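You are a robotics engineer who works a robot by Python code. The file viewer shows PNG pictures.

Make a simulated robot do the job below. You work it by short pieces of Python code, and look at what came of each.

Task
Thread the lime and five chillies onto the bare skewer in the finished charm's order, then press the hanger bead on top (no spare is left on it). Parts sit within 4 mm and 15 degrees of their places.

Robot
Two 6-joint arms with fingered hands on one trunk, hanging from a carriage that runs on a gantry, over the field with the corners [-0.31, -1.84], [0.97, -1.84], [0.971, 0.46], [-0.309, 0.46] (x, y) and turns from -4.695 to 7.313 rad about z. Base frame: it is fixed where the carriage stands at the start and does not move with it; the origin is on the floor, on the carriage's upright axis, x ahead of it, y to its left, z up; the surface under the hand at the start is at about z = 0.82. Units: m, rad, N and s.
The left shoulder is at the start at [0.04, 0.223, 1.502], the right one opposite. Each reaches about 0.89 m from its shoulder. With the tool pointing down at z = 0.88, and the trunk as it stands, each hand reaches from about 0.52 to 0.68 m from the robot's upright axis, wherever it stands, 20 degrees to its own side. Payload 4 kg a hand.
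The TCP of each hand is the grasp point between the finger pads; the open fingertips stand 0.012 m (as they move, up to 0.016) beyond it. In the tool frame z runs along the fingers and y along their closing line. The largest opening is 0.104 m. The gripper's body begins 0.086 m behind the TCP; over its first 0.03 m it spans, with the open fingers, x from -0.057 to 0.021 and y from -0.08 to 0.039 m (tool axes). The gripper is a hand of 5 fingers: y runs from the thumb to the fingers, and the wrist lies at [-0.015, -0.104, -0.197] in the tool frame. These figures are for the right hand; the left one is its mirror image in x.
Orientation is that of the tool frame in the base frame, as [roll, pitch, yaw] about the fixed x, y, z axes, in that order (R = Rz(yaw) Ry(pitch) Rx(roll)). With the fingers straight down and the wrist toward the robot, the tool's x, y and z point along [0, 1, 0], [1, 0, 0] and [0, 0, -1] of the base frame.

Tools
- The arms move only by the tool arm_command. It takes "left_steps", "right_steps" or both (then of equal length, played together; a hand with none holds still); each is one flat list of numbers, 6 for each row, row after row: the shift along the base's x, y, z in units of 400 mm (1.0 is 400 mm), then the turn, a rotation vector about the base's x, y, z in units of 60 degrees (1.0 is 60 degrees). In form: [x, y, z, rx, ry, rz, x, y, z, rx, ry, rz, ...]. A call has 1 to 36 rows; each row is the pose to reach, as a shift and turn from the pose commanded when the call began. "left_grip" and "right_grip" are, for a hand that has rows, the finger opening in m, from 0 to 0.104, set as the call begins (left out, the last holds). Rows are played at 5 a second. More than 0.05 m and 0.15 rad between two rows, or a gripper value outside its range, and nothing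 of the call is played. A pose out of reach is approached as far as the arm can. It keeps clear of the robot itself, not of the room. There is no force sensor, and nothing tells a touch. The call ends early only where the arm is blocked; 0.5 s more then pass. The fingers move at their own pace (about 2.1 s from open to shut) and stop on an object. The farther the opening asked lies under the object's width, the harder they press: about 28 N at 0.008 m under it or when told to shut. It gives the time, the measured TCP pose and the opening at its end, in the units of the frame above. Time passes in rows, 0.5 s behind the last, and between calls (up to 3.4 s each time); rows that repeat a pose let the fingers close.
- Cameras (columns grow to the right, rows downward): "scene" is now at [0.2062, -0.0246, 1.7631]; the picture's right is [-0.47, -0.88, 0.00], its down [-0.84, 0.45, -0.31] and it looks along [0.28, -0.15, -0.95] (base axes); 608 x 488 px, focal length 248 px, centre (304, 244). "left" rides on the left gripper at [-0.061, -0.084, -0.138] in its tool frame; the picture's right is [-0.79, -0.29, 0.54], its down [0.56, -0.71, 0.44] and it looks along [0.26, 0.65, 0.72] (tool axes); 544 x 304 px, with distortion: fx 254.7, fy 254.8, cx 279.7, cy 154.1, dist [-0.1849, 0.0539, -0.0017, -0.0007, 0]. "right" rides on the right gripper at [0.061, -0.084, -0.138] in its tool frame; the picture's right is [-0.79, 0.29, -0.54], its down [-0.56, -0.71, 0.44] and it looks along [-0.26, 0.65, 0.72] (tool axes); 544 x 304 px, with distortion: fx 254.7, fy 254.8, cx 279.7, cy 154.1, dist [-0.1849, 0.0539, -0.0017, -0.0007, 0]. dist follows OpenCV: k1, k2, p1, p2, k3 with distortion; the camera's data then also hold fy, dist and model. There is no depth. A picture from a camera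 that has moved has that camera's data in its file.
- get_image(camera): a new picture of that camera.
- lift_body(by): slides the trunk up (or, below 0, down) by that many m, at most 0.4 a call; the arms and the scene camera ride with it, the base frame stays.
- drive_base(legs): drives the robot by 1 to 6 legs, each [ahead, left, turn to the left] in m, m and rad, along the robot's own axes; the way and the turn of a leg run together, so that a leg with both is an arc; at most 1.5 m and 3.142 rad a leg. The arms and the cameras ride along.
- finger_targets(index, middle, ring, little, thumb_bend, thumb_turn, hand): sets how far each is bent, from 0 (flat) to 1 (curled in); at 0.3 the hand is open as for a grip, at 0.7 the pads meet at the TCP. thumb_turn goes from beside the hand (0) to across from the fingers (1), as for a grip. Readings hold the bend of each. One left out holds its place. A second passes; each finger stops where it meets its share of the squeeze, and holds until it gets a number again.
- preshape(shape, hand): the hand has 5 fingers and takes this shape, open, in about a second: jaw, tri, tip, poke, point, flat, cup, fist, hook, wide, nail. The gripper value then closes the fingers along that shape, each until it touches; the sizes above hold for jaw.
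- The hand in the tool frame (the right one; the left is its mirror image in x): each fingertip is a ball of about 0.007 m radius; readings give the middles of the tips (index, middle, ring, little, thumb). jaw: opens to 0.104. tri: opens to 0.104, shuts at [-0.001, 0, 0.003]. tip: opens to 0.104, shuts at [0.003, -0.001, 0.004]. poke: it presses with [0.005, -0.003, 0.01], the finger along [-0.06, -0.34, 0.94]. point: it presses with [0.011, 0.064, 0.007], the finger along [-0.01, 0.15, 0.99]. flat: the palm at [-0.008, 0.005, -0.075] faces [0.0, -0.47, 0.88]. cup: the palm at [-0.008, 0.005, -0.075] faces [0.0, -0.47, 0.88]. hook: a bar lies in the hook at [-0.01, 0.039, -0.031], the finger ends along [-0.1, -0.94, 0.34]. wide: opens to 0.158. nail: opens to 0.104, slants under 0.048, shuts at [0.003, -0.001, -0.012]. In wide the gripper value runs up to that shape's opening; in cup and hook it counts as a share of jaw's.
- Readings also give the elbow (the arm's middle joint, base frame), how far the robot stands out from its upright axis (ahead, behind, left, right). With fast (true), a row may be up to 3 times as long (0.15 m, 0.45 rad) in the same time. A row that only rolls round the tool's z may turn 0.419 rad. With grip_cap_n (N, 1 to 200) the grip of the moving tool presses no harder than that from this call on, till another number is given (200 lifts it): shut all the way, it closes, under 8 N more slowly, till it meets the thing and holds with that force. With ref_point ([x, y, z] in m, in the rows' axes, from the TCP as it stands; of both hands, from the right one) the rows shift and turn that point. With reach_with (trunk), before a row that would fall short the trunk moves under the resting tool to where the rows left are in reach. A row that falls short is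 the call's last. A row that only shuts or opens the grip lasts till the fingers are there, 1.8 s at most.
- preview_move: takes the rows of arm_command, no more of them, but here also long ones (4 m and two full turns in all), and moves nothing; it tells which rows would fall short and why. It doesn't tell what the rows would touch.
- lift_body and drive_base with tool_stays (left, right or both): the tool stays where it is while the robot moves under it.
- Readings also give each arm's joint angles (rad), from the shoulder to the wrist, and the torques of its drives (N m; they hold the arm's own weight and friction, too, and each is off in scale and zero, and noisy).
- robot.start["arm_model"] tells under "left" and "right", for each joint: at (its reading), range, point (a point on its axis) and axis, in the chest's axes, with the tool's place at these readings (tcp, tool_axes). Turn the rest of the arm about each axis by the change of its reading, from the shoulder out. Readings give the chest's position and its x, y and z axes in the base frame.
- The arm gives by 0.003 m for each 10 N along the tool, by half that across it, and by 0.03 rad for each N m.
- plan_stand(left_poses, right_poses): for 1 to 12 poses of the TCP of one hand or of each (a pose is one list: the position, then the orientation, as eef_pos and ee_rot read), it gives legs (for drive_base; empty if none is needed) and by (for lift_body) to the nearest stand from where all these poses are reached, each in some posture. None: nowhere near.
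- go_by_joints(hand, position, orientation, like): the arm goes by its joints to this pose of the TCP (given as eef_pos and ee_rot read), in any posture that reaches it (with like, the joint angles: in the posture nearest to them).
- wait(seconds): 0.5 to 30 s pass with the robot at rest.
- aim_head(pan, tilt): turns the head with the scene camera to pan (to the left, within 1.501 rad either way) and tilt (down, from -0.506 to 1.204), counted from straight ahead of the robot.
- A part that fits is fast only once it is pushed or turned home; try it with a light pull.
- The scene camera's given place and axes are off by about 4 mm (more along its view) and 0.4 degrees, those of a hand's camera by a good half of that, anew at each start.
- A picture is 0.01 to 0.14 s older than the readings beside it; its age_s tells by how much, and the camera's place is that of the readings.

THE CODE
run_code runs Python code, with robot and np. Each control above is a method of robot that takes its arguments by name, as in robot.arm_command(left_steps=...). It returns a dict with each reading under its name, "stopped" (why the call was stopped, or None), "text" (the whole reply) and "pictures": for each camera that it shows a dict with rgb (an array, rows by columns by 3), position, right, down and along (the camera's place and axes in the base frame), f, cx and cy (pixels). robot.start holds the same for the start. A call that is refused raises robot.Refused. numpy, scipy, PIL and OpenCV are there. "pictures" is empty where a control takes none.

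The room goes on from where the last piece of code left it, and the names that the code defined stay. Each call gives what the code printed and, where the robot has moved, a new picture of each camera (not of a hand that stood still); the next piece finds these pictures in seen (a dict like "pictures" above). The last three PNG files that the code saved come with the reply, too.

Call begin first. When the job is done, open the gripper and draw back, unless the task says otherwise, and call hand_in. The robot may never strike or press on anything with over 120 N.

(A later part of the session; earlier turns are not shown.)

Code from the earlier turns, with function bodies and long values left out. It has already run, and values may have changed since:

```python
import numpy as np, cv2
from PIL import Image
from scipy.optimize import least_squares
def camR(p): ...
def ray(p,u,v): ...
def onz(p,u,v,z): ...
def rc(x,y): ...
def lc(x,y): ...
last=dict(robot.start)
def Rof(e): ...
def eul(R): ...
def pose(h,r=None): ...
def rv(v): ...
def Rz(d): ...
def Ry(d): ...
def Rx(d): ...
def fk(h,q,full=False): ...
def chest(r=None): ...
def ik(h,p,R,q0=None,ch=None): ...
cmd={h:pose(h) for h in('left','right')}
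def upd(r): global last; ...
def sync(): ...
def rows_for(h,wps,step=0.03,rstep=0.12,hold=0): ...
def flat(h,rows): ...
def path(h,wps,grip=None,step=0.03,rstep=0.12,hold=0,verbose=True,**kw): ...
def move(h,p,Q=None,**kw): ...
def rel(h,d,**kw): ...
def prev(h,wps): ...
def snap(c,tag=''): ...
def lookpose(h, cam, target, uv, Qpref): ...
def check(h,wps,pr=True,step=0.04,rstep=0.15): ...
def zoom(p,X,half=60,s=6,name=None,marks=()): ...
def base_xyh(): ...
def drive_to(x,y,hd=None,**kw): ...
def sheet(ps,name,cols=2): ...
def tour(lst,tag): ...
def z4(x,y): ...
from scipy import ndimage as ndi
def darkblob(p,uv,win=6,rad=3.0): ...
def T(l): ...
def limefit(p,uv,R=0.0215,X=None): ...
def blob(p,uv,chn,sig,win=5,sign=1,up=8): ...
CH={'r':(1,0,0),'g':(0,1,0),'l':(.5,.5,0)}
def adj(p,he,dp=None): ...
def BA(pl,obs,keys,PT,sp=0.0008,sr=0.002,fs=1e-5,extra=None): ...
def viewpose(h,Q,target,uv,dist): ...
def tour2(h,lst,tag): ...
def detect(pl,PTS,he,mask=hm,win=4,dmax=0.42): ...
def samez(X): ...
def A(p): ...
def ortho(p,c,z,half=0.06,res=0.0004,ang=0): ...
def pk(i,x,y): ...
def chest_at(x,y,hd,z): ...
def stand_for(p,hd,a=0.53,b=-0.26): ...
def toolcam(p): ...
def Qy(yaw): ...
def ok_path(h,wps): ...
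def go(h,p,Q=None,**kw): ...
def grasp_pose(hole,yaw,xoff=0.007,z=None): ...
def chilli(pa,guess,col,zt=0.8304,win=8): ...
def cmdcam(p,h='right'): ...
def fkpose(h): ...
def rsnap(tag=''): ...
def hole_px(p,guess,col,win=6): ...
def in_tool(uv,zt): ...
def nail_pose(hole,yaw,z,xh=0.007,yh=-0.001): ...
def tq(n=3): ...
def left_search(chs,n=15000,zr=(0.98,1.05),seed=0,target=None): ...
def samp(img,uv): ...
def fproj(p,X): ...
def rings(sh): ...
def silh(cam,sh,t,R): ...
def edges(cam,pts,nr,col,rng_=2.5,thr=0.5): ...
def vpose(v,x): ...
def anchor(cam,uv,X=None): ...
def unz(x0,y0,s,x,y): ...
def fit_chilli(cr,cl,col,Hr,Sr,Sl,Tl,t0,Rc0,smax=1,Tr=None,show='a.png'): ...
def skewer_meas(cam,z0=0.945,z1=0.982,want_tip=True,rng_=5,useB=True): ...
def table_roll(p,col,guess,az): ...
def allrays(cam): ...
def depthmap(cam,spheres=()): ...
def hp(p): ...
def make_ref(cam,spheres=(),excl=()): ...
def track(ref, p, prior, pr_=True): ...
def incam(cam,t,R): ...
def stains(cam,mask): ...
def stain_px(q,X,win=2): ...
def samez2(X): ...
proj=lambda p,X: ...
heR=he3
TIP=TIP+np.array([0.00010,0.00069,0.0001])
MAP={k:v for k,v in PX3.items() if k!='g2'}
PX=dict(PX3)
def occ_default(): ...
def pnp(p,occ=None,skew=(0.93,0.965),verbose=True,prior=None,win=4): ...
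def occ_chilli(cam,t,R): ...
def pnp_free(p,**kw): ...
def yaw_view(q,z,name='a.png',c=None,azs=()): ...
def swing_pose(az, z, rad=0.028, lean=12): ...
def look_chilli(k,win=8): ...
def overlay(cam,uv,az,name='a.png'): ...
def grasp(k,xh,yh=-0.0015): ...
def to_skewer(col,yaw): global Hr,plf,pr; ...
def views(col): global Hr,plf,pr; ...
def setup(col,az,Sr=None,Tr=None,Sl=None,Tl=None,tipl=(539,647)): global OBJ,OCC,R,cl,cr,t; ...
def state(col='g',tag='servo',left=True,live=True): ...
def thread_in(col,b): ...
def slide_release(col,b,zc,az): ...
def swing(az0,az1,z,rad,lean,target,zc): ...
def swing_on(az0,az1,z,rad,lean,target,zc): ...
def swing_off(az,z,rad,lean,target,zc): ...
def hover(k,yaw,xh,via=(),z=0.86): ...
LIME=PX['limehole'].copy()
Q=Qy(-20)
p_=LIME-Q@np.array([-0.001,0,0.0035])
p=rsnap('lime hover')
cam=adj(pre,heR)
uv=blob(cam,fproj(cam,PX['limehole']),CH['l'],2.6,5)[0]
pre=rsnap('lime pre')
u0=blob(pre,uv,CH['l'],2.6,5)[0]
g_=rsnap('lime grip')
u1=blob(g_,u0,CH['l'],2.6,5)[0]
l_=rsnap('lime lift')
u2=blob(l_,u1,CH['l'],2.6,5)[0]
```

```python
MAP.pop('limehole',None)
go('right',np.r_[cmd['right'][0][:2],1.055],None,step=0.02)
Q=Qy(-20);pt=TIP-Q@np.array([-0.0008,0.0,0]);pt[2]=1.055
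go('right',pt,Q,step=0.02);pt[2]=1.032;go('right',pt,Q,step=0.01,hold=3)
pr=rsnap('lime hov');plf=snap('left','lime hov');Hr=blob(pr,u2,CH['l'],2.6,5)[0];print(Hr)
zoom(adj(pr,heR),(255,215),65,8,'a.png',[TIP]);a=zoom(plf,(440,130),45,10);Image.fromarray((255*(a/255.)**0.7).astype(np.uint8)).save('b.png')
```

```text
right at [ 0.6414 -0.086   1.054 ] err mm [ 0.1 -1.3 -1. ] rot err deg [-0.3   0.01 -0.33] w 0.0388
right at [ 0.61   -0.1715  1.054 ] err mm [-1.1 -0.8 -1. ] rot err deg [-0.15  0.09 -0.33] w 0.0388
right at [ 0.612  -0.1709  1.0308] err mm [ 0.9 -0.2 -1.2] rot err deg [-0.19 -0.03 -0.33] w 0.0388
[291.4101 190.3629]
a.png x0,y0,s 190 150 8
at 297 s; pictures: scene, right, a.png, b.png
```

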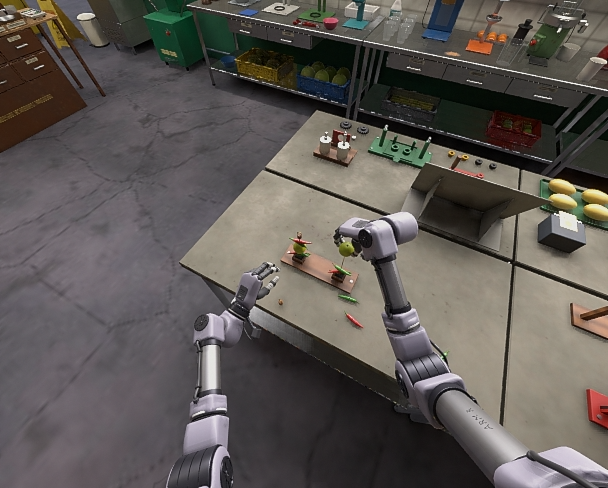

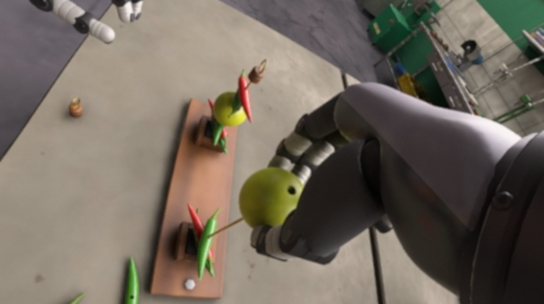

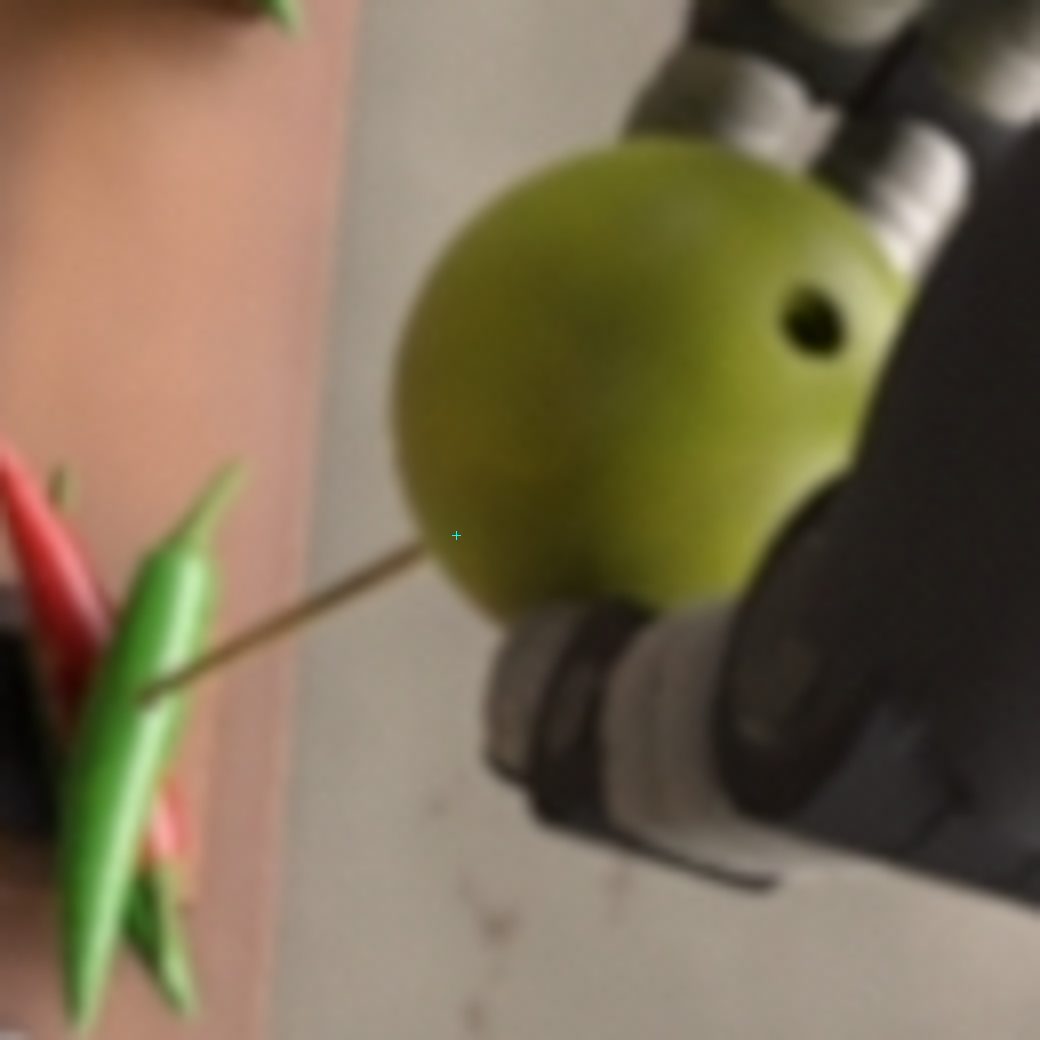

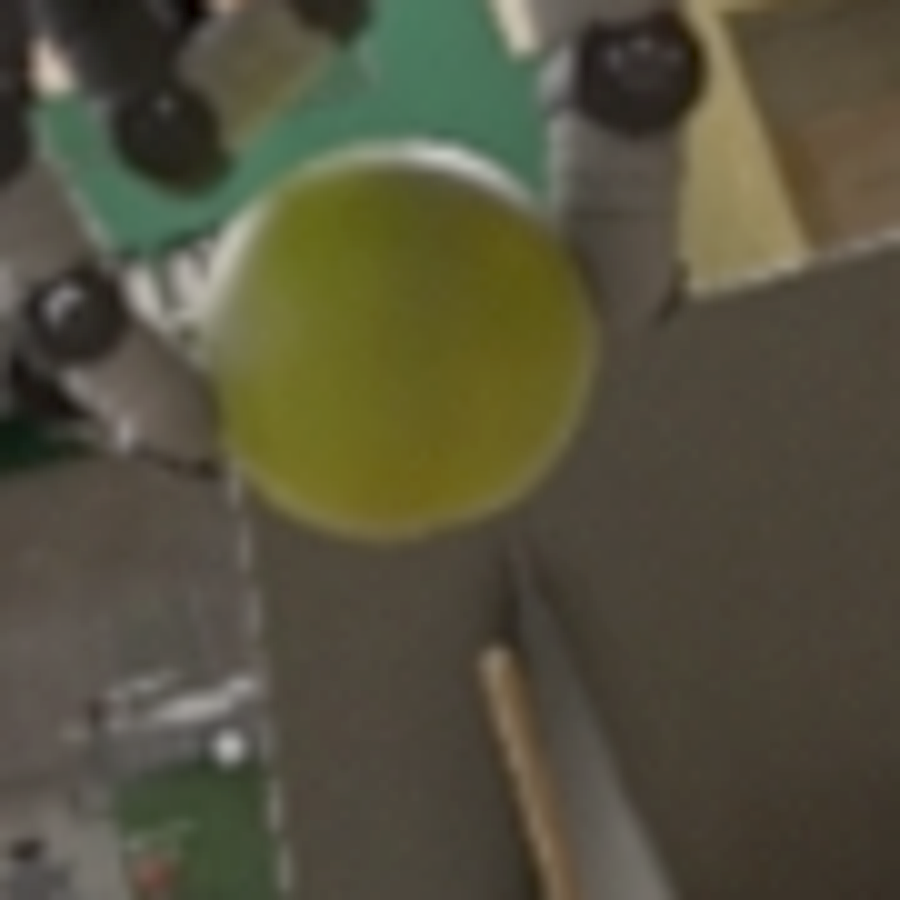

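```python
def sphere_pts(cam,C,r_,ang):
    v=C-cam['position'];d=np.linalg.norm(v);v=v/d;Rc=camR(cam);a=np.cross(Rc[:,1],v);a/=np.linalg.norm(a);b_=np.cross(v,a)
    k=r_/d;c0=C-v*r_*k;rr=r_*np.sqrt(1-k*k);ang=np.radians(ang)
    P_=c0+rr*(np.cos(ang)[:,None]*a+np.sin(ang)[:,None]*b_);uv=fproj(cam,P_);n=uv-fproj(cam,C);return uv,n/np.linalg.norm(n,axis=1)[:,None]
def sphere_fit(cam,C0,ang,r0=0.0228,rng_=3,freeR=True):
    im=cv2.GaussianBlur(cam['rgb'].astype(np.float32),(0,0),0.5);Rc=camR(cam);x=np.array([0,0,r0*1e3])
    v=C0-cam['position'];v/=np.linalg.norm(v);a=np.cross(Rc[:,1],v);a/=np.linalg.norm(a);b_=np.cross(v,a)
    Cf=lambda x:C0+(a*x[0]+b_*x[1])*1e-3
    for it in range(3):
        uv,n=sphere_pts(cam,Cf(x),x[2]*1e-3,ang);w_=rng_ if it==0 else 1.5
        ts=np.arange(-w_-1.5,w_+1.51,0.25);pr_=samp(im,uv[:,None]+n[:,None]*ts[:,None])
        g=np.linalg.norm(ndi.gaussian_filter1d(pr_,2,axis=1,order=1),axis=2);E=[]
        for gi,p0,n0 in zip(g,uv,n):
            j=6+gi[6:-6].argmax();w=np.clip(gi-0.6*gi[j],0,None)*(abs(ts-ts[j])<1.6);E.append(p0+n0*(w*ts).sum()/w.sum())
        E=np.array(E)
        s=least_squares(lambda x:np.r_[((sphere_pts(cam,Cf(x),x[2]*1e-3,ang)[0]-E)*n).sum(1),(x[2]-r0*1e3)*(0.01 if freeR else 30)],x,loss='cauchy',f_scale=0.3);x=s.x
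    return Cf(x),x[2],E,np.median(abs(s.fun))
def left_cam(pic,tipl):
    c=anchor(pic,tipl)
    for it in range(2):
        o1,n,_=skewer_meas(c,0.965,0.98,False,rng_=2,useB=False);o2,n,_=skewer_meas(c,0.90,0.92,False,rng_=2,useB=False)
        v=TIP-c['position'];v/=np.linalg.norm(v)
        def mk(x):
            q=dict(c);q['right'],q['down'],q['along']=(rv(v*x[0]*1e-2)@camR(c)).T;q['position']=c['position']+np.cross(v,[0,0,1])*x[1]*1e-3;return q
        X1,X2=np.r_[TIP[:2],0.9725],np.r_[TIP[:2],0.91];u1,u2_=fproj(c,X1)+n*o1,fproj(c,X2)+n*o2
        s=least_squares(lambda x:[(fproj(mk(x),X1)-u1)@n,(fproj(mk(x),X2)-u2_)@n],[0,0]);c=mk(s.x);print('left roll/shift',s.x)
    return c
cl=left_cam(plf,unz(395,85,10,497,660))
OCC=occ_default();cv2.circle(OCC,(273,200),40,1,-1)
cr=pnp(pr,OCC,skew=(0.93,0.965))
C0=np.r_[TIP[:2],1.029]
angR=np.arange(135,300,4.);angL=np.r_[np.arange(0,140,4.),np.arange(205,315,4.)]
CR,rR,ER,mR=sphere_fit(cr,C0,angR,rng_=5);CL,rL,EL,mL=sphere_fit(cl,C0,angL,rng_=4)
print('R',(CR-TIP)*1e3,rR,mR,'L',(CL-TIP)*1e3,rL,mL)
cp=adj(pre,heR);Cp0=PX['limehole']-[0,0,0.0215];CP,rP,EP,mP=sphere_fit(cp,Cp0,np.arange(105,300,4.),rng_=5);print(CP-Cp0,rP,mP)
for name,cam,C_,H in(('pre',cp,CP,u0),('held',cr,CR,Hr)): print(name,'centre px',fproj(cam,C_),'hole-centre px',H-fproj(cam,C_),'hole offset mm',(onz(cam,*H,C_[2]+0.0215)-C_)*1e3)
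sheet([zoom(cp,(273,200),45,5,None,list(EP)),zoom(cr,(273,200),45,5,None,list(ER)),zoom(cl,CL,25,9,None,list(EL[::2]))],'a.png',3)
```

```text
left roll/shift [0.057  0.3526]
left roll/shift [-0.0156 -0.0049]
pnp [-0.  -0.1  0.   0.3 -1.1  0.3] ['g1', 'screw', 's14'] res rms 0.44 max 0.7 skewer res 0.7
R [ 0.4906  1.5954 42.8145] 23.17905966554793 0.09578796650646611 L [-0.101  -0.5242 39.9207] 23.316934644998085 0.15145341908546306
[ 0.0015  0.0024 -0.0008] 22.99641782037345 0.1736450643922082
pre centre px [271.379  200.6591] hole-centre px [ 20.9298 -10.5633] hole offset mm [ 0.92   -2.3679 21.5   ]
held centre px [272.2802 200.5856] hole-centre px [ 19.1299 -10.2227] hole offset mm [ 0.3011 -0.8961 21.5   ]
at 297 s; pictures: a.png
```

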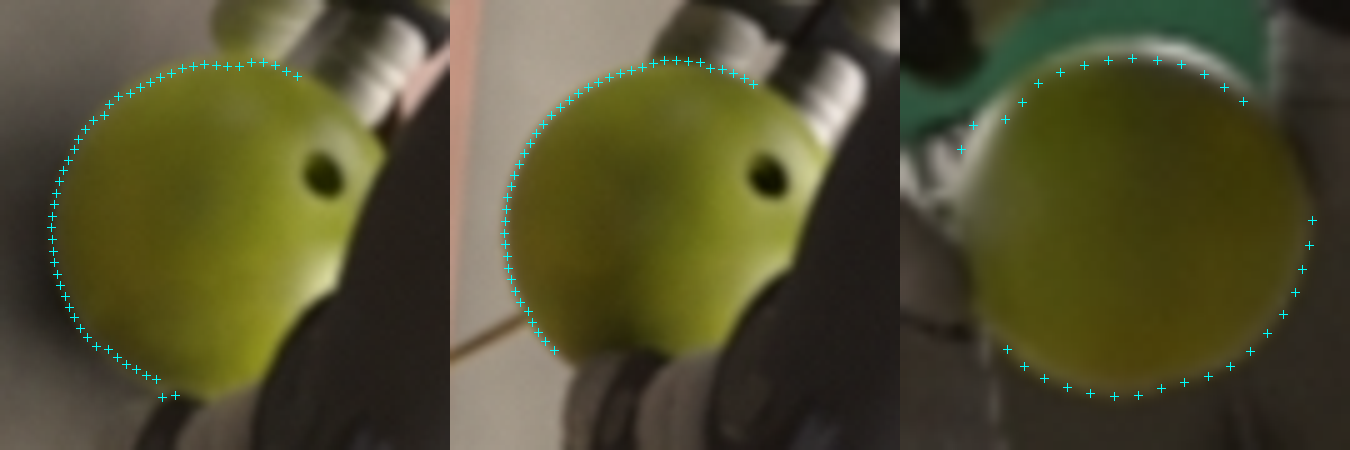

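```python
pp_=np.array([(400,142),(500,171),(545,208),(597,340),(585,400),(545,465),(480,518),(385,541),(310,525),(255,490),(240,215),(300,166),(211,320)])
rs=np.array([ray(cl,*unz(395,85,10,*xy))[1] for xy in pp_])
def fcirc(x):
    v=x[:3]/np.linalg.norm(x[:3]);return np.r_[(np.arccos(rs@v)-x[3])*355,np.linalg.norm(x[:3])-1]
s=least_squares(fcirc,np.r_[rs.mean(0),0.066]);v=s.x[:3]/np.linalg.norm(s.x[:3]);print(s.fun.round(2),s.x[3]*355)
hL=TIP-cl['position'];dh_=np.linalg.norm(hL[:2]);hL=np.r_[hL[:2]/dh_,0];nL=np.array([-hL[1],hL[0],0])
CL=cl['position']+v*dh_/np.linalg.norm(v[:2]);print('left: lateral',(CL-TIP)@nL*1e3,'height',(CL-TIP)[2]*1e3,'nL',nL)
ub=onz(cl,*unz(395,85,10,440,534),0);o,r_=ray(cl,*unz(395,85,10,445,533));Bz=(o+r_*dh_/np.linalg.norm(r_[:2]))[2];print('bottom',(Bz-TIP[2])*1e3)
hR=TIP-cr['position'];hR=np.r_[hR[:2]/np.linalg.norm(hR[:2]),0];nR=np.array([-hR[1],hR[0],0]);print('nR',nR)
for zm in (pr['tool'][0][2]+0.0184,Bz+0.0448):
    Hw=onz(cr,*Hr,zm);print('mark',(Hw-TIP)*1e3,'lat R',(Hw-TIP)@nR*1e3,'lat L',(Hw-TIP)@nL*1e3)
print('sphere lat R',(CR-TIP)@nR*1e3)
```

```text
[ 0.51  0.06 -0.19 -0.19 -0.31 -0.44  0.07  0.5   0.5   0.43  0.42  0.61 -1.97 -0.  ] 24.296345090287748
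left: lateral -0.0498982371199564 height 41.29799557143399 nL [ 0.9321 -0.3623  0.    ]
bottom 16.742446861736425
nR [0.8199 0.5726 0.    ]
mark [ 1.059   0.3244 63.8008] lat R 1.0539234069298742 lat L 0.8695218472322128
mark [ 2.2339 -1.3236 61.5424] lat R 1.0735909944388096 lat L 2.5617001289190675
sphere lat R 1.3157048009941517
at 297 s; pictures: none, as the robot has not moved
```

```python
Hw=onz(cr,*Hr,TIP[2]+0.0644);d0=(Hw-TIP)*1e3;print(d0)
angL=np.arange(-10,140,4.)
CL0,_,_,_=sphere_fit(cl,np.r_[TIP[:2],TIP[2]+0.0413],angL,r0=0.0243,freeR=False);print((CL0-TIP)*1e3)
Hcam=camR(cr).T@(Hw-cr['position']);latL0=d0@nL;zb0=17.0
M2=np.array([nR[:2],nL[:2]])
def lime_state(guess_dz):
    p=rsnap('lime servo');q=pnp(p,OCC,skew=(0.915,0.945),verbose=False);l=snap('left');c2=dict(cl);c2['rgb']=l['rgb']
    H=blob(p,Hr,CH['l'],2.6,4)[0];Hn=q['position']+camR(q)@Hcam;d=(Hn-TIP)*1e3
    C2,_,E,m_=sphere_fit(c2,CL0+(Hn-Hw),angL,r0=0.0243,freeR=False,rng_=2.5)
    latL=latL0+(C2-CL0)@nL*1e3;zb=zb0+(C2-CL0)[2]*1e3
    xy=np.linalg.solve(M2,[d@nR,latL])
    o_=skewer_meas(c2,0.945,0.965,False,rng_=2.5,useB=False)[0]
    print('cmd z %.4f'%cmd['right'][0][2],'two-view',xy.round(2),'z %.1f'%zb,'| right only',(d-[0,0,47.4]).round(2),'hole px',(H-Hr).round(2),'skewer in left %.2f'%o_,'tq',last['right_joint torques'][3:6])
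    a=zoom(c2,TIP+[0,0,0.008],31,8,None,[TIP,TIP+np.r_[xy,zb]*1e-3])
    return np.r_[0.7*xy+0.3*d[:2],zb],H-Hr,[zoom(q,(262,205),62,4),(255*(a/255.)**0.7).astype(np.uint8)]
b=np.r_[d0[:2],zb0];ims=[]
for gap,g in((10,0.8),(5.5,0.7),(3,0.6)):
    rel('right',-np.array([g*b[0],g*b[1],b[2]-gap])*1e-3,step=0.004,hold=2,verbose=False)
    b,dh,im=lime_state(0);ims+=im
sheet(ims[-4:],'a.png')
```

```text
[ 0.7472  0.7616 64.4   ]
[ 0.168  -0.0836 41.1745]
cmd z 1.0250 two-view [-0.01 -0.4 ] z 10.1 | right only [ 0.33 -0.89  9.58] hole px [0.01 0.01] skewer in left -0.12 tq [8.27, -0.53, 0.51]
cmd z 1.0204 two-view [-0.63  0.45] z 5.1 | right only [-0.35  0.05  6.67] hole px [0.01 0.02] skewer in left -0.12 tq [8.4, -0.47, 0.52]
cmd z 1.0183 two-view [-0.11 -0.29] z 3.9 | right only [-0.24 -0.09  4.7 ] hole px [0.01 0.03] skewer in left -0.14 tq [7.98, -0.55, 0.58]
at 299 s; pictures: scene, right, a.png
```

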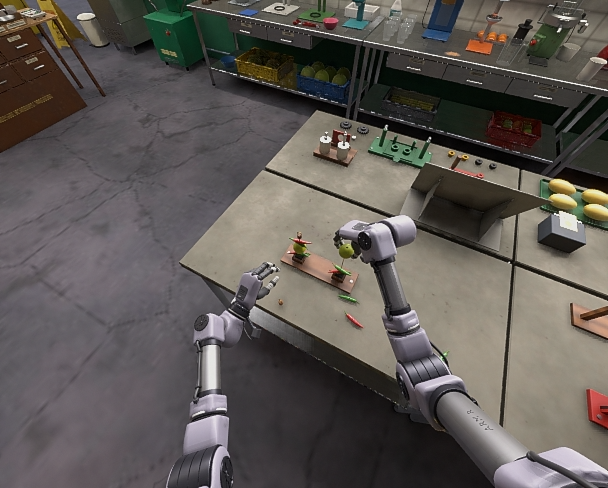

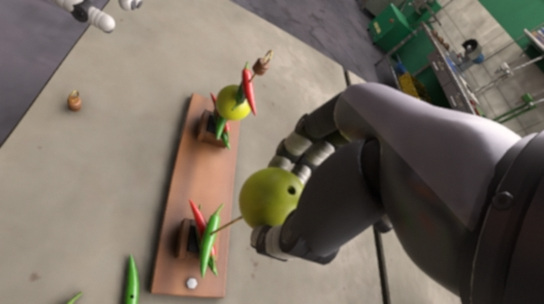

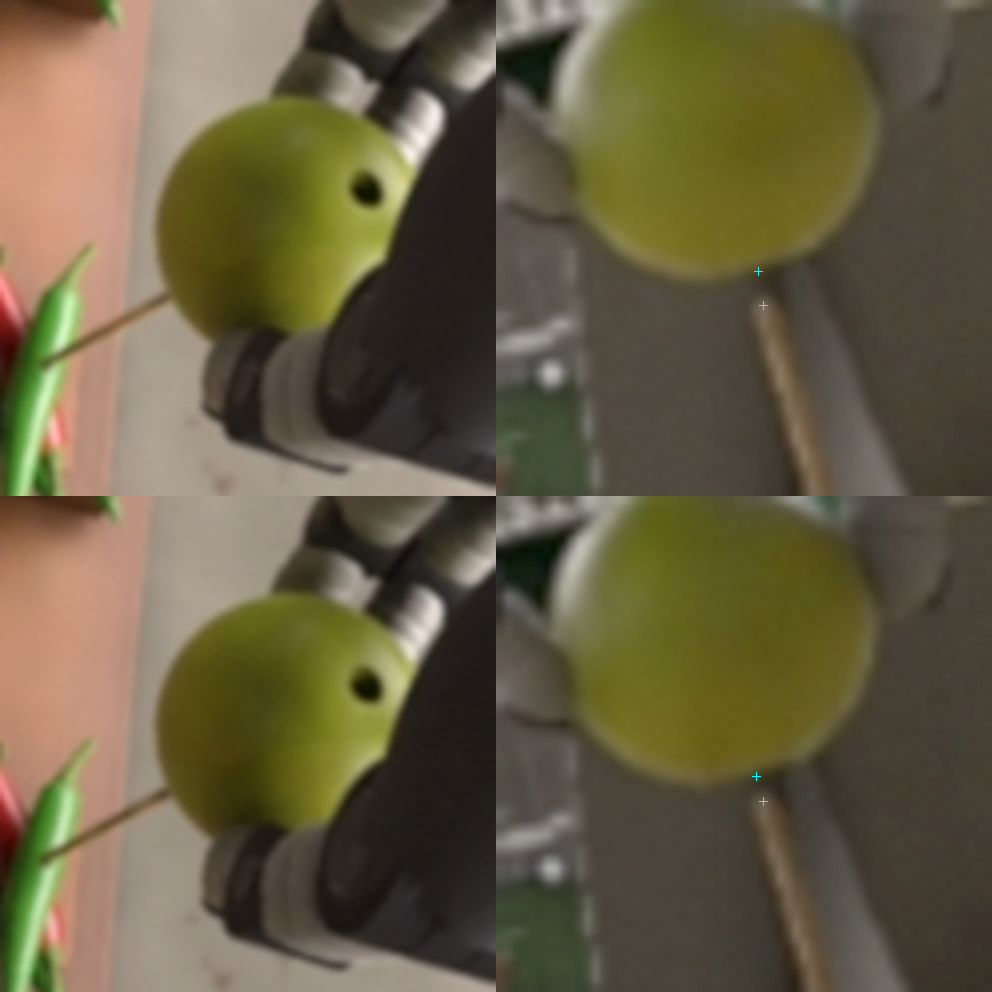

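```python
def side_view(c,half=0.03,zc=0.018,res=0.00007,name='a.png',gam=0.7):
    n=int(2*half/res);g=(np.arange(n)-(n-1)/2)*res;a,b_=np.meshgrid(g,-g)
    X=TIP+np.array([0,0,zc])-a[...,None]*nL+b_[...,None]*np.array([0,0,1.])
    uv=fproj(c,X).astype(np.float32);o=cv2.remap(c['rgb'].astype(np.float32),uv[...,0],uv[...,1],cv2.INTER_CUBIC)
    o=(255*np.clip(o/np.percentile(o,99),0,1)**gam).astype(np.uint8)
    for k in range(0,n,24): cv2.line(o,(n//2,k),(n//2,k+3),(0,255,255),1)
    if name: Image.fromarray(o).save(name)
    return o
def avg_left(n=6):
    c2=dict(cl);c2['rgb']=np.mean([snap('left')['rgb'] for i in range(n)],0);return c2
c2=avg_left();side_view(c2,0.032,0.024);
```

```text
at 299 s; pictures: a.png
```

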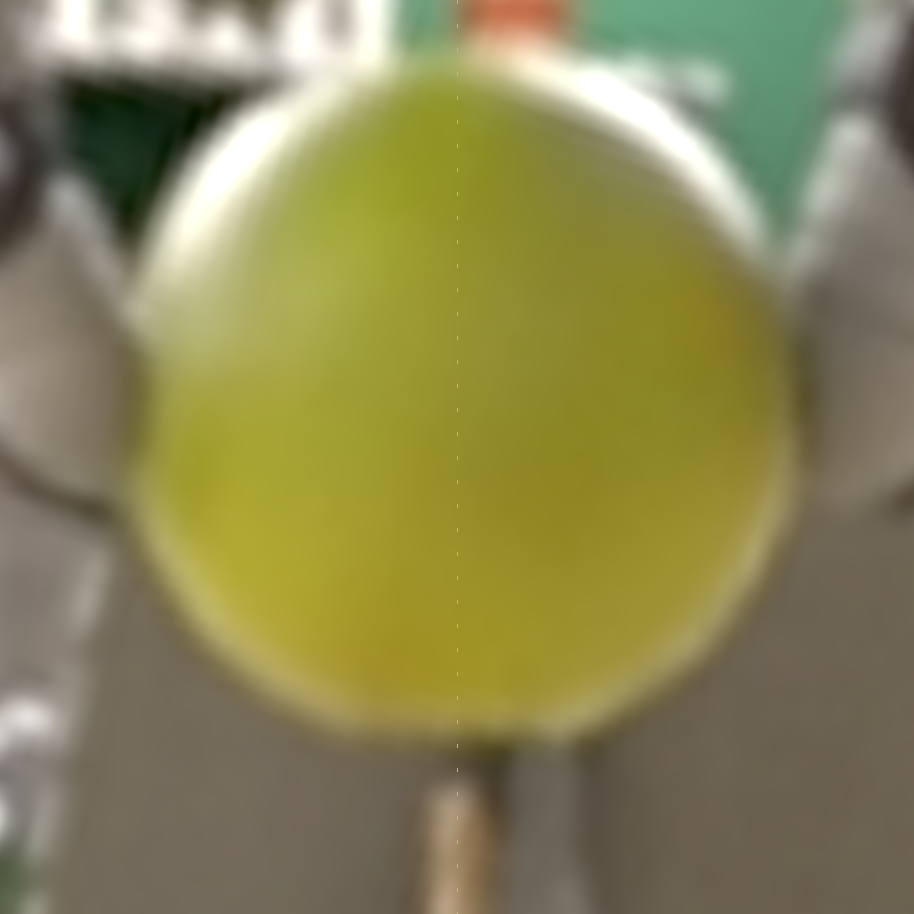

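```python
ims=[]
for i in range(6):
    rel('right',[-0.4*b[0]*1e-3,-0.4*b[1]*1e-3,-0.002],hold=2,verbose=False)
    b,dh,im=lime_state(0);ims+=im
    if np.linalg.norm(dh)>0.8 or last['right_joint torques'][3]<6.9: print('contact');break
side_view(avg_left(3),0.032,0.012);
```

```text
cmd z 1.0163 two-view [-0.43 -0.22] z 1.6 | right only [-0.16 -0.61  1.2 ] hole px [-0.46  0.27] skewer in left -0.14 tq [7.53, -0.69, 0.58]
cmd z 1.0143 two-view [-0.81  1.05] z -0.9 | right only [-0.38  0.42 -0.57] hole px [-0.47  0.3 ] skewer in left -0.02 tq [7.97, -0.51, 0.58]
cmd z 1.0123 two-view [0.45 0.91] z -2.8 | right only [ 0.83  0.37 -2.96] hole px [0.44 0.75] skewer in left -0.14 tq [7.9, -0.62, 0.58]
contact
at 301 s; pictures: scene, right, a.png
```

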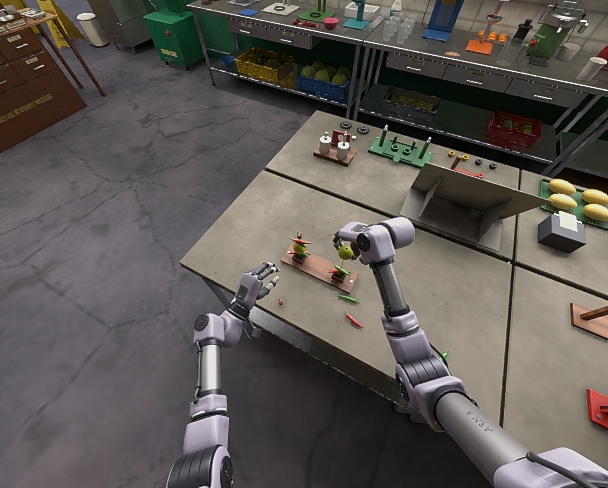

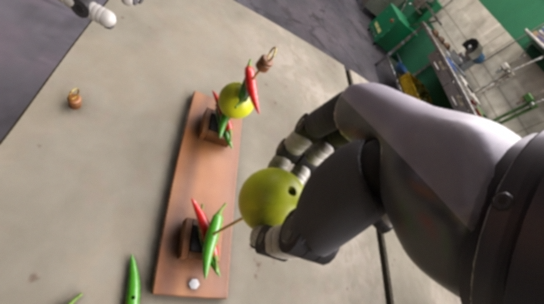

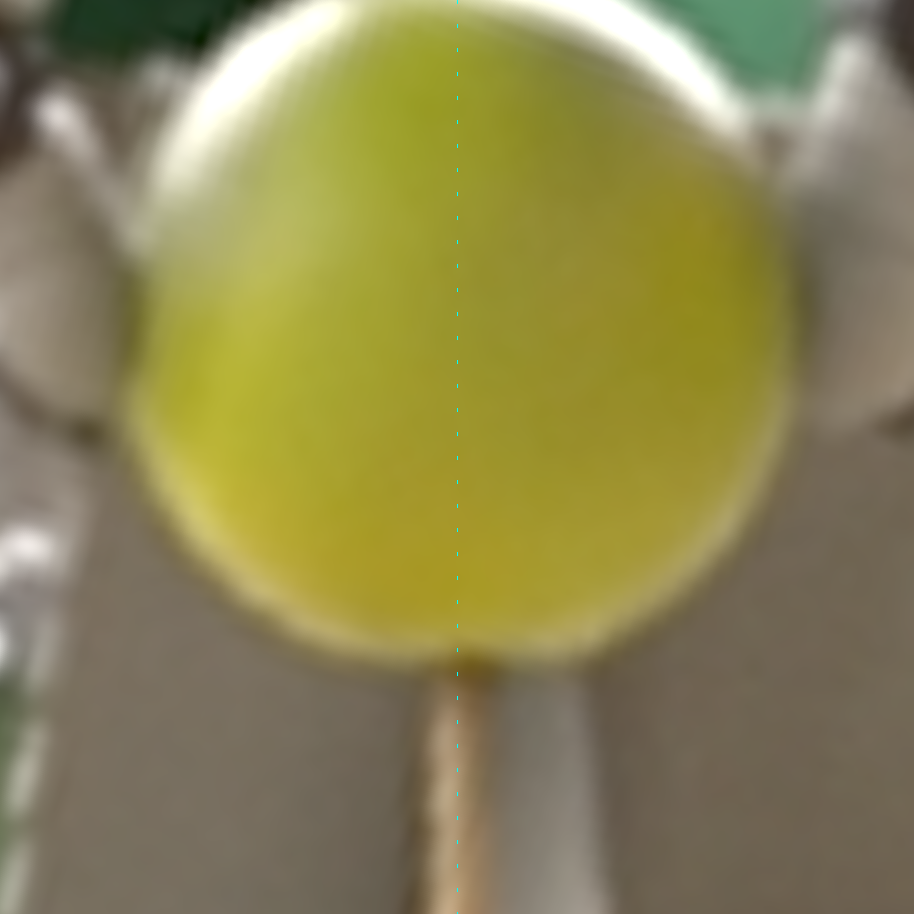

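```python
for dz in (2,3,3,4,5,6,6):
    rel('right',[-0.5*b[0]*1e-3,-0.5*b[1]*1e-3,-dz*1e-3],step=0.002,hold=2,verbose=False)
    b,dh,im=lime_state(0)
    if np.linalg.norm(dh)>1.8 or last['right_joint torques'][3]<6.9: print('contact');break
side_view(avg_left(3),0.045,-0.005,0.0001);
```

```text
cmd z 1.0103 two-view [-0.69  0.56] z -4.3 | right only [-0.29 -0.02 -4.2 ] hole px [0.48 0.82] skewer in left 0.29 tq [8.05, -0.52, 0.5]
cmd z 1.0073 two-view [-0.72  0.39] z -7.0 | right only [-0.26 -0.27 -6.26] hole px [0.46 0.8 ] skewer in left 0.19 tq [8.45, -0.55, 0.47]
Traceback (most recent call last):
  File "code94", line 4, in <module>
    b,dh,im=lime_state(0)
            ~~~~~~~~~~^^^
  File "code91", line 8, in lime_state
    p=rsnap('lime servo');q=pnp(p,OCC,skew=(0.915,0.945),verbose=False);l=snap('left');c2=dict(cl);c2['rgb']=l['rgb']
                            ~~~^^^^^^^^^^^^^^^^^^^^^^^^^^^^^^^^^^^^^^^^
  File "code55", line 32, in pnp
    o,n,os=skewer_meas(q,*skew,False,rng_=4 if it==0 else 2,useB=False);Xm=np.r_[TIP[:2],np.mean(skew)];um=fproj(q,Xm)+n*o
           ~~~~~~~~~~~^^^^^^^^^^^^^^^^^^^^^^^^^^^^^^^^^^^^^^^^^^^^^^^^^
  File "code48", line 11, in skewer_meas
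    side=(abs(ts-o)>hw+2.2)&(abs(ts-o)<hw+4);bg=np.polyval(np.polyfit(ts[side],pm[side],1),ts)
                                                           ~~~~~~~~~~^^^^^^^^^^^^^^^^^^^^^
TypeError: expected non-empty vector for x
at 304 s; pictures: scene, right
```

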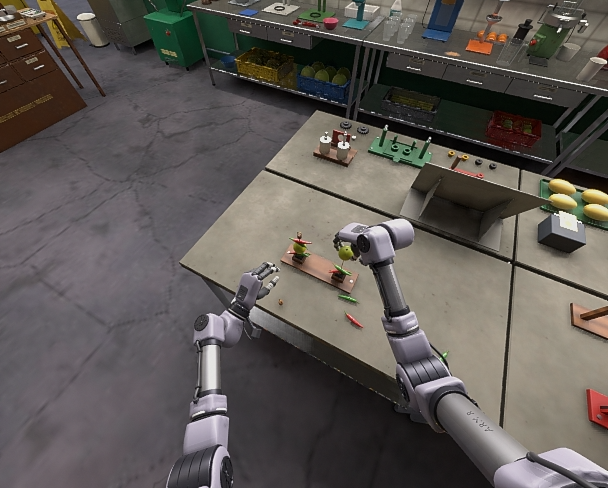

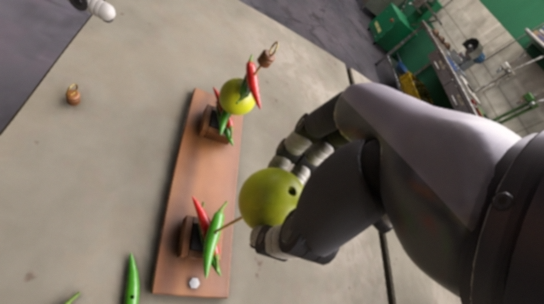

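```python
def lime_state2():
    p=rsnap('lime servo');q=pnp(p,OCC,skew=None,verbose=False);l=snap('left');c2=dict(cl);c2['rgb']=l['rgb']
    H=blob(p,Hr,CH['l'],2.6,4)[0];Hn=q['position']+camR(q)@Hcam;d=(Hn-TIP)*1e3
    C2,_,E,m_=sphere_fit(c2,CL0+(Hn-Hw),angL,r0=0.0243,freeR=False,rng_=2.5)
    latL=latL0+(C2-CL0)@nL*1e3;zb=zb0+(C2-CL0)[2]*1e3
    zt=TIP[2]+zb*1e-3
    try: o_=skewer_meas(c2,max(0.895,zt-0.025),zt-0.005,False,rng_=2.5,useB=False)[0]
    except Exception: o_=np.nan
    print('cmd z %.4f'%cmd['right'][0][2],'latL %.2f z %.1f'%(latL,zb),'| right only',(d-[0,0,47.4]).round(2),'hole px',(H-Hr).round(2),'skewer in left %.2f'%o_,'tq',last['right_joint torques'][3:6])
    return np.r_[d[:2],zb],H-Hr
b,dh=lime_state2()
for dz in (4,6,8,8,8,8,8):
    rel('right',[-0.4*b[0]*1e-3,-0.4*b[1]*1e-3,-dz*1e-3],step=0.002,hold=2,verbose=False)
    b,dh=lime_state2()
    if (b[2]>-38 and np.linalg.norm(dh)>2.0) or last['right_joint torques'][3]<6.9: print('contact');break
side_view(avg_left(3),0.075,-0.035,0.00016);
```

```text
cmd z 1.0043 latL -0.06 z -9.4 | right only [ 0.12 -1.1  -8.7 ] hole px [0.47 0.82] skewer in left 0.07 tq [7.54, -0.6, 0.52]
cmd z 1.0003 latL 0.42 z -14.1 | right only [  0.93  -0.03 -13.88] hole px [0.01 0.81] skewer in left -0.06 tq [8.34, -0.55, 0.6]
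cmd z 0.9943 latL 0.23 z -21.2 | right only [  0.85   0.13 -20.99] hole px [-0.07  0.81] skewer in left 0.08 tq [7.73, -0.54, 0.67]
cmd z 0.9863 latL -0.91 z -29.1 | right only [ -0.36  -0.13 -27.86] hole px [-0.26  1.07] skewer in left 0.14 tq [8.39, -0.6, 0.54]
cmd z 0.9783 latL 0.22 z -36.7 | right only [  0.43  -0.75 -35.66] hole px [0.51 0.65] skewer in left -0.08 tq [7.77, -0.54, 0.54]
cmd z 0.9703 latL -0.72 z -43.3 | right only [ -0.32   0.08 -42.93] hole px [1.06 0.66] skewer in left 0.33 tq [7.51, -0.54, 0.58]
cmd z 0.9623 latL -0.73 z -51.5 | right only [ -0.43   0.5  -50.79] hole px [ 0.59 -0.02] skewer in left 0.43 tq [8.14, -0.55, 0.58]
cmd z 0.9543 latL -0.23 z -60.3 | right only [  0.53   0.72 -60.13] hole px [0.45 0.96] skewer in left 0.57 tq [8.08, -0.59, 0.52]
at 314 s; pictures: scene, right, a.png
```

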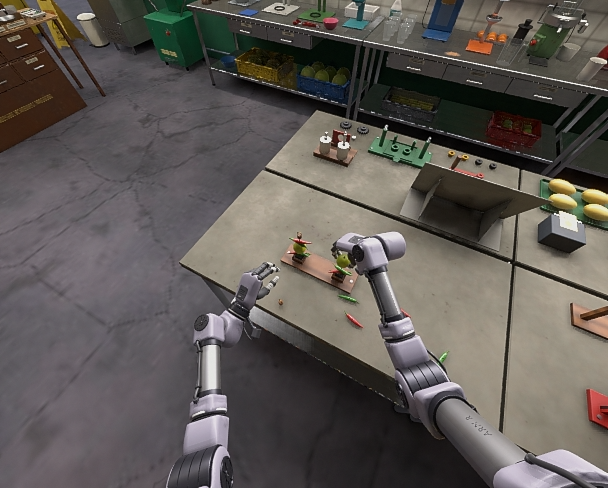

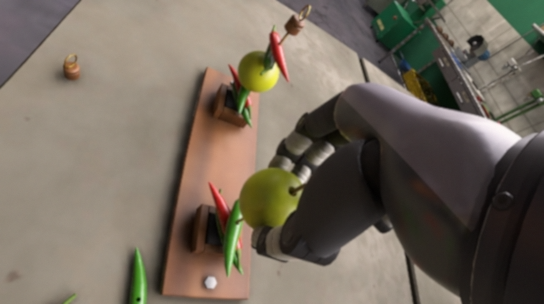

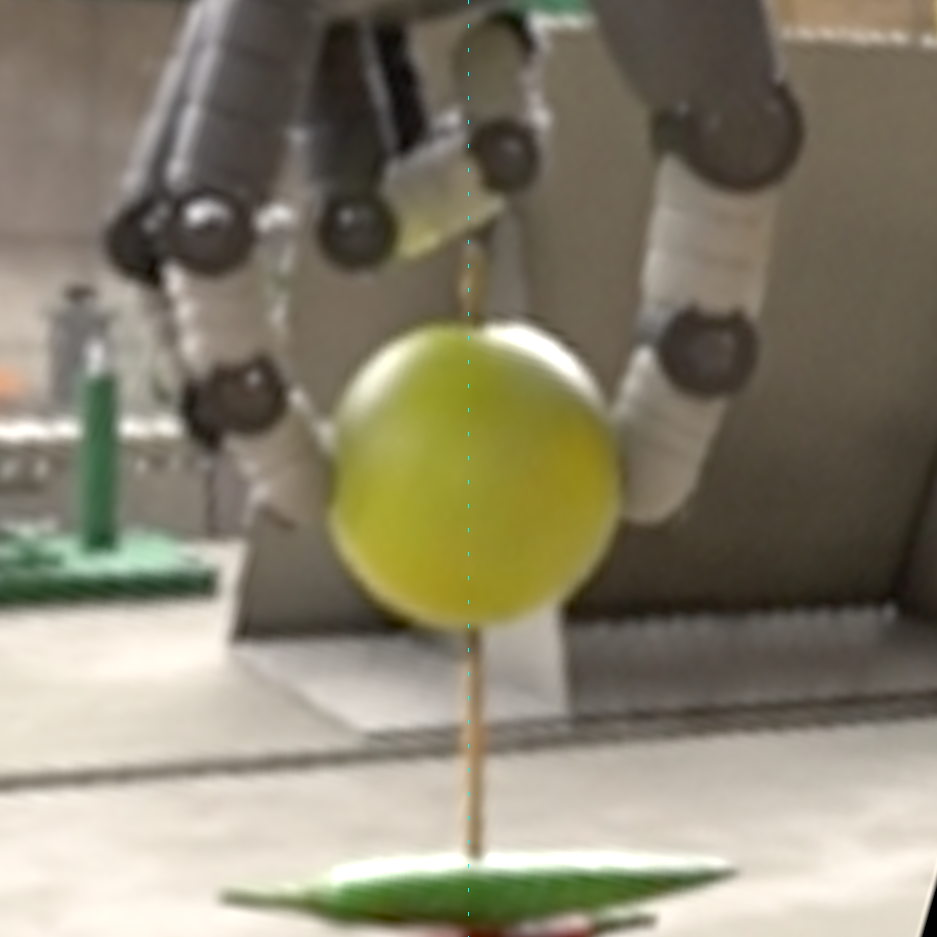

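```python
for dz in (9,9,9):
    rel('right',[-0.4*b[0]*1e-3,-0.4*b[1]*1e-3,-dz*1e-3],step=0.003,hold=2,verbose=False)
    b,dh=lime_state2()
    if last['right_joint torques'][3]<6.9: print('contact');break
side_view(avg_left(3),0.08,-0.055,0.00017);
```

```text
cmd z 0.9453 latL -0.66 z -69.6 | right only [ -0.44  -0.49 -70.04] hole px [-0.88 -0.13] skewer in left 0.46 tq [8.05, -0.56, 0.54]
cmd z 0.9363 latL -1.77 z -77.9 | right only [ -0.31  -0.41 -77.86] hole px [0.32 0.83] skewer in left 0.12 tq [8.39, -0.59, 0.44]
cmd z 0.9273 latL -1.11 z -86.9 | right only [ -0.27   0.41 -87.26] hole px [-0.7   0.07] skewer in left -0.07 tq [7.8, -0.63, 0.62]
at 318 s; pictures: scene, right, a.png
```

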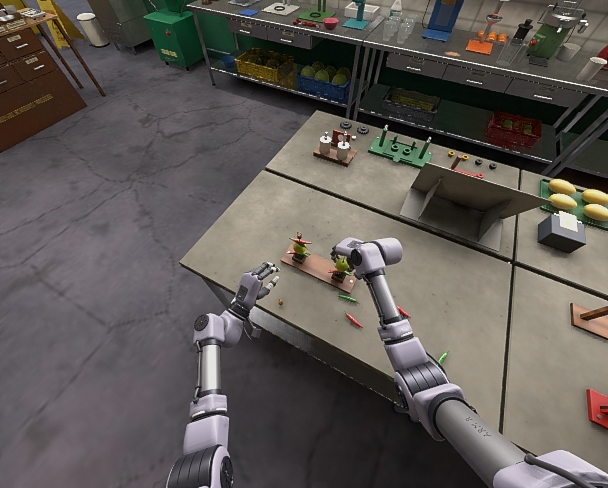

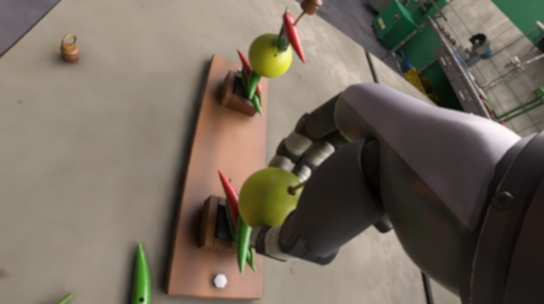

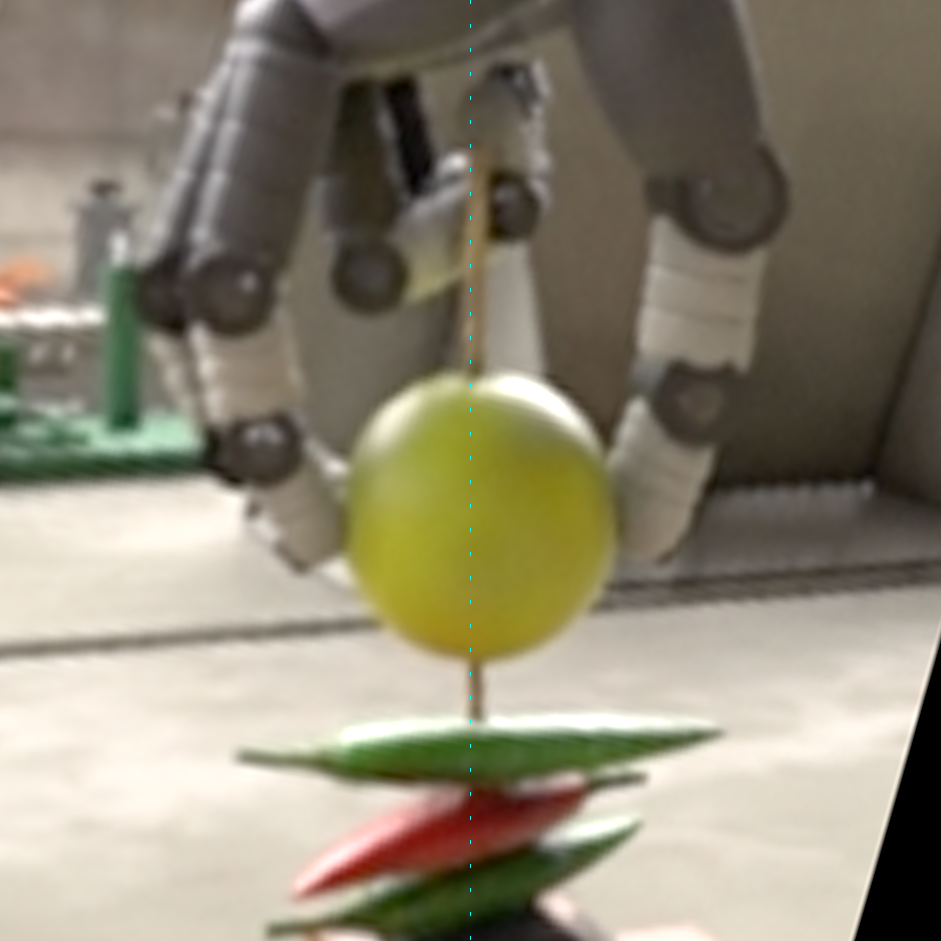

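```python
rel('right',[0.0003,0,-0.008],step=0.003,hold=2,verbose=False);b,dh=lime_state2()
move('right',*cmd['right'],grip=0.062,hold=6)
rel('right',[0,0,0.125],step=0.012,hold=1)
side_view(avg_left(3),0.08,-0.065,0.00017);
```

```text
cmd z 0.9193 latL 0.26 z -95.1 | right only [  0.41  -0.46 -95.5 ] hole px [-0.62  0.41] skewer in left -0.78 tq [8.55, -0.59, 0.51]
right at [ 0.6103 -0.1723  0.9191] err mm [-1.1 -1.  -0.2] rot err deg [-0.3   0.01 -0.33] w 0.0623
right at [ 0.6113 -0.1704  1.0452] err mm [-0.1  0.9  0.9] rot err deg [-0.3   0.01 -0.33] w 0.0623
at 324 s; pictures: scene, right, a.png
```

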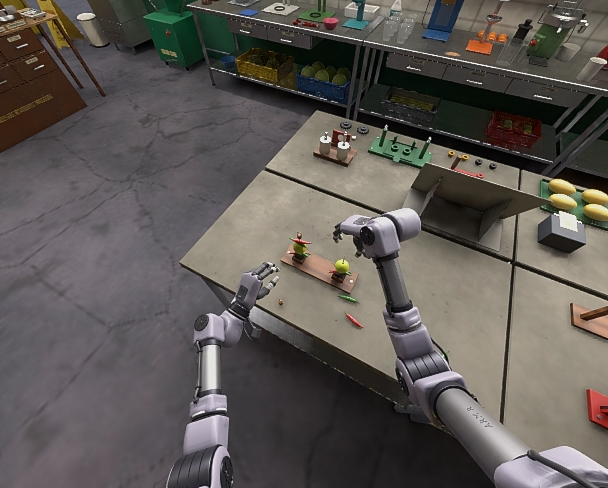

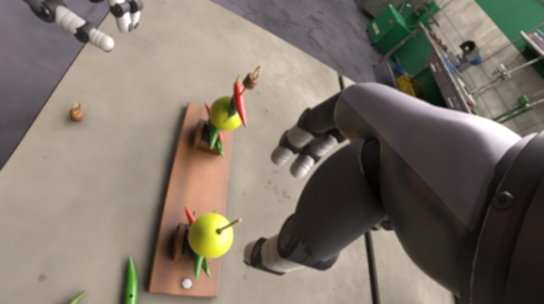

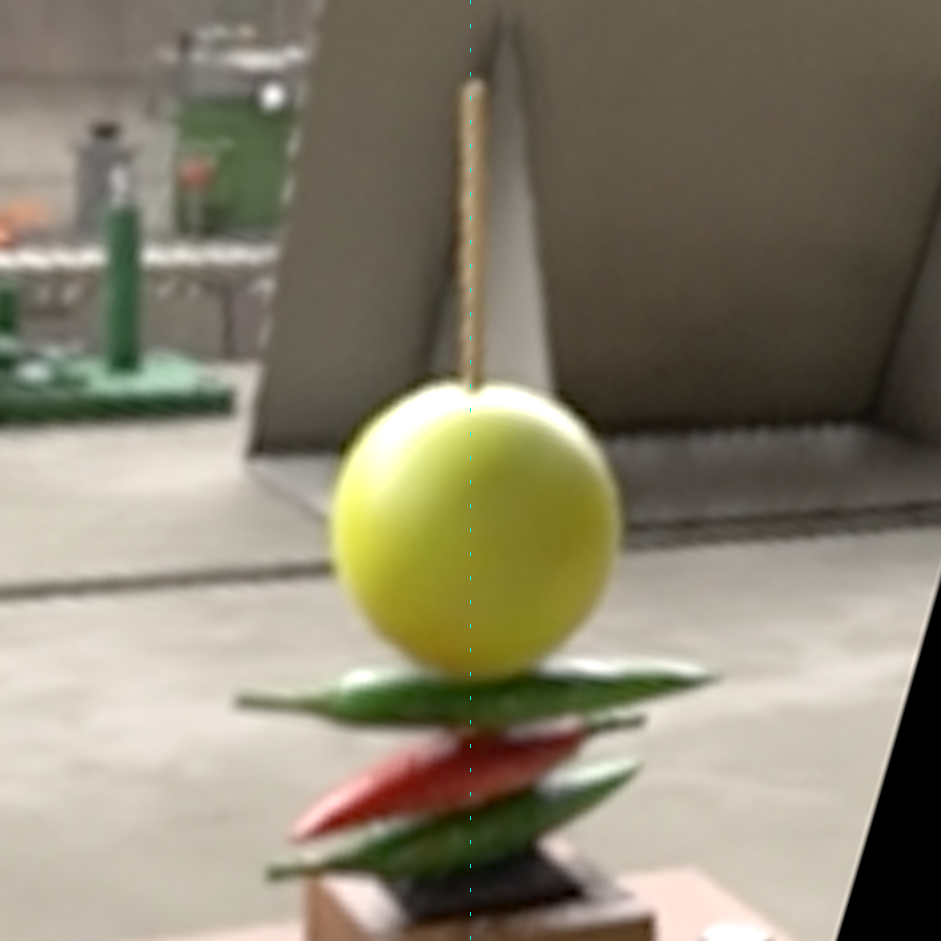

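```python
rel('right',[-0.03,0,0.015])
upd(robot.preshape(shape='nail',hand='right'))
move('right',*cmd['right'],grip=0.024,hold=3,grip_cap_n=200)
drive_to(0.10,0.41)
p_,Q_=nail_pose(PX['g4'],-24.5,0.86,xh=0.0125);print(ik('right',p_,Q_))
p,cam,uv,X=hover('g4',-24.5,0.0125,[(np.array([0.26,-0.12,1.0]),Qy(-24.5))]);overlay(cam,uv,72.5)
```

```text
right at [ 0.5808 -0.1712  1.0593] err mm [-0.6  0.1 -0. ] rot err deg [-0.3   0.01 -0.33] w 0.0623
right at [ 0.5811 -0.1712  1.0594] err mm [-0.3  0.1  0.1] rot err deg [-0.3   0.01 -0.33] w 0.024
base [ 0.1027  0.4101 -0.7847] L [ 0.4823 -0.0315  0.9739] R [ 0.2822 -0.1929  1.0592]
(array([-0.2006,  0.1435,  0.    ,  1.8357,  0.3644, -1.0227, -0.3762]), np.float64(1.989012967136114e-09), np.float64(0.5449220682591335))
right at [ 0.198  -0.0714  0.8599] err mm [ 0.9  1.5 -0.1] rot err deg [ 0.06  0.14 -0.01] w 0.024
g4 at [ 0.2011 -0.0616  0.8303] moved mm [ 0.2 -0.7  0. ] in tool [ 0.0116 -0.0022  0.0297]
a.png x0,y0,s 172 135 6
at 334 s; pictures: scene, right, left, a.png
```

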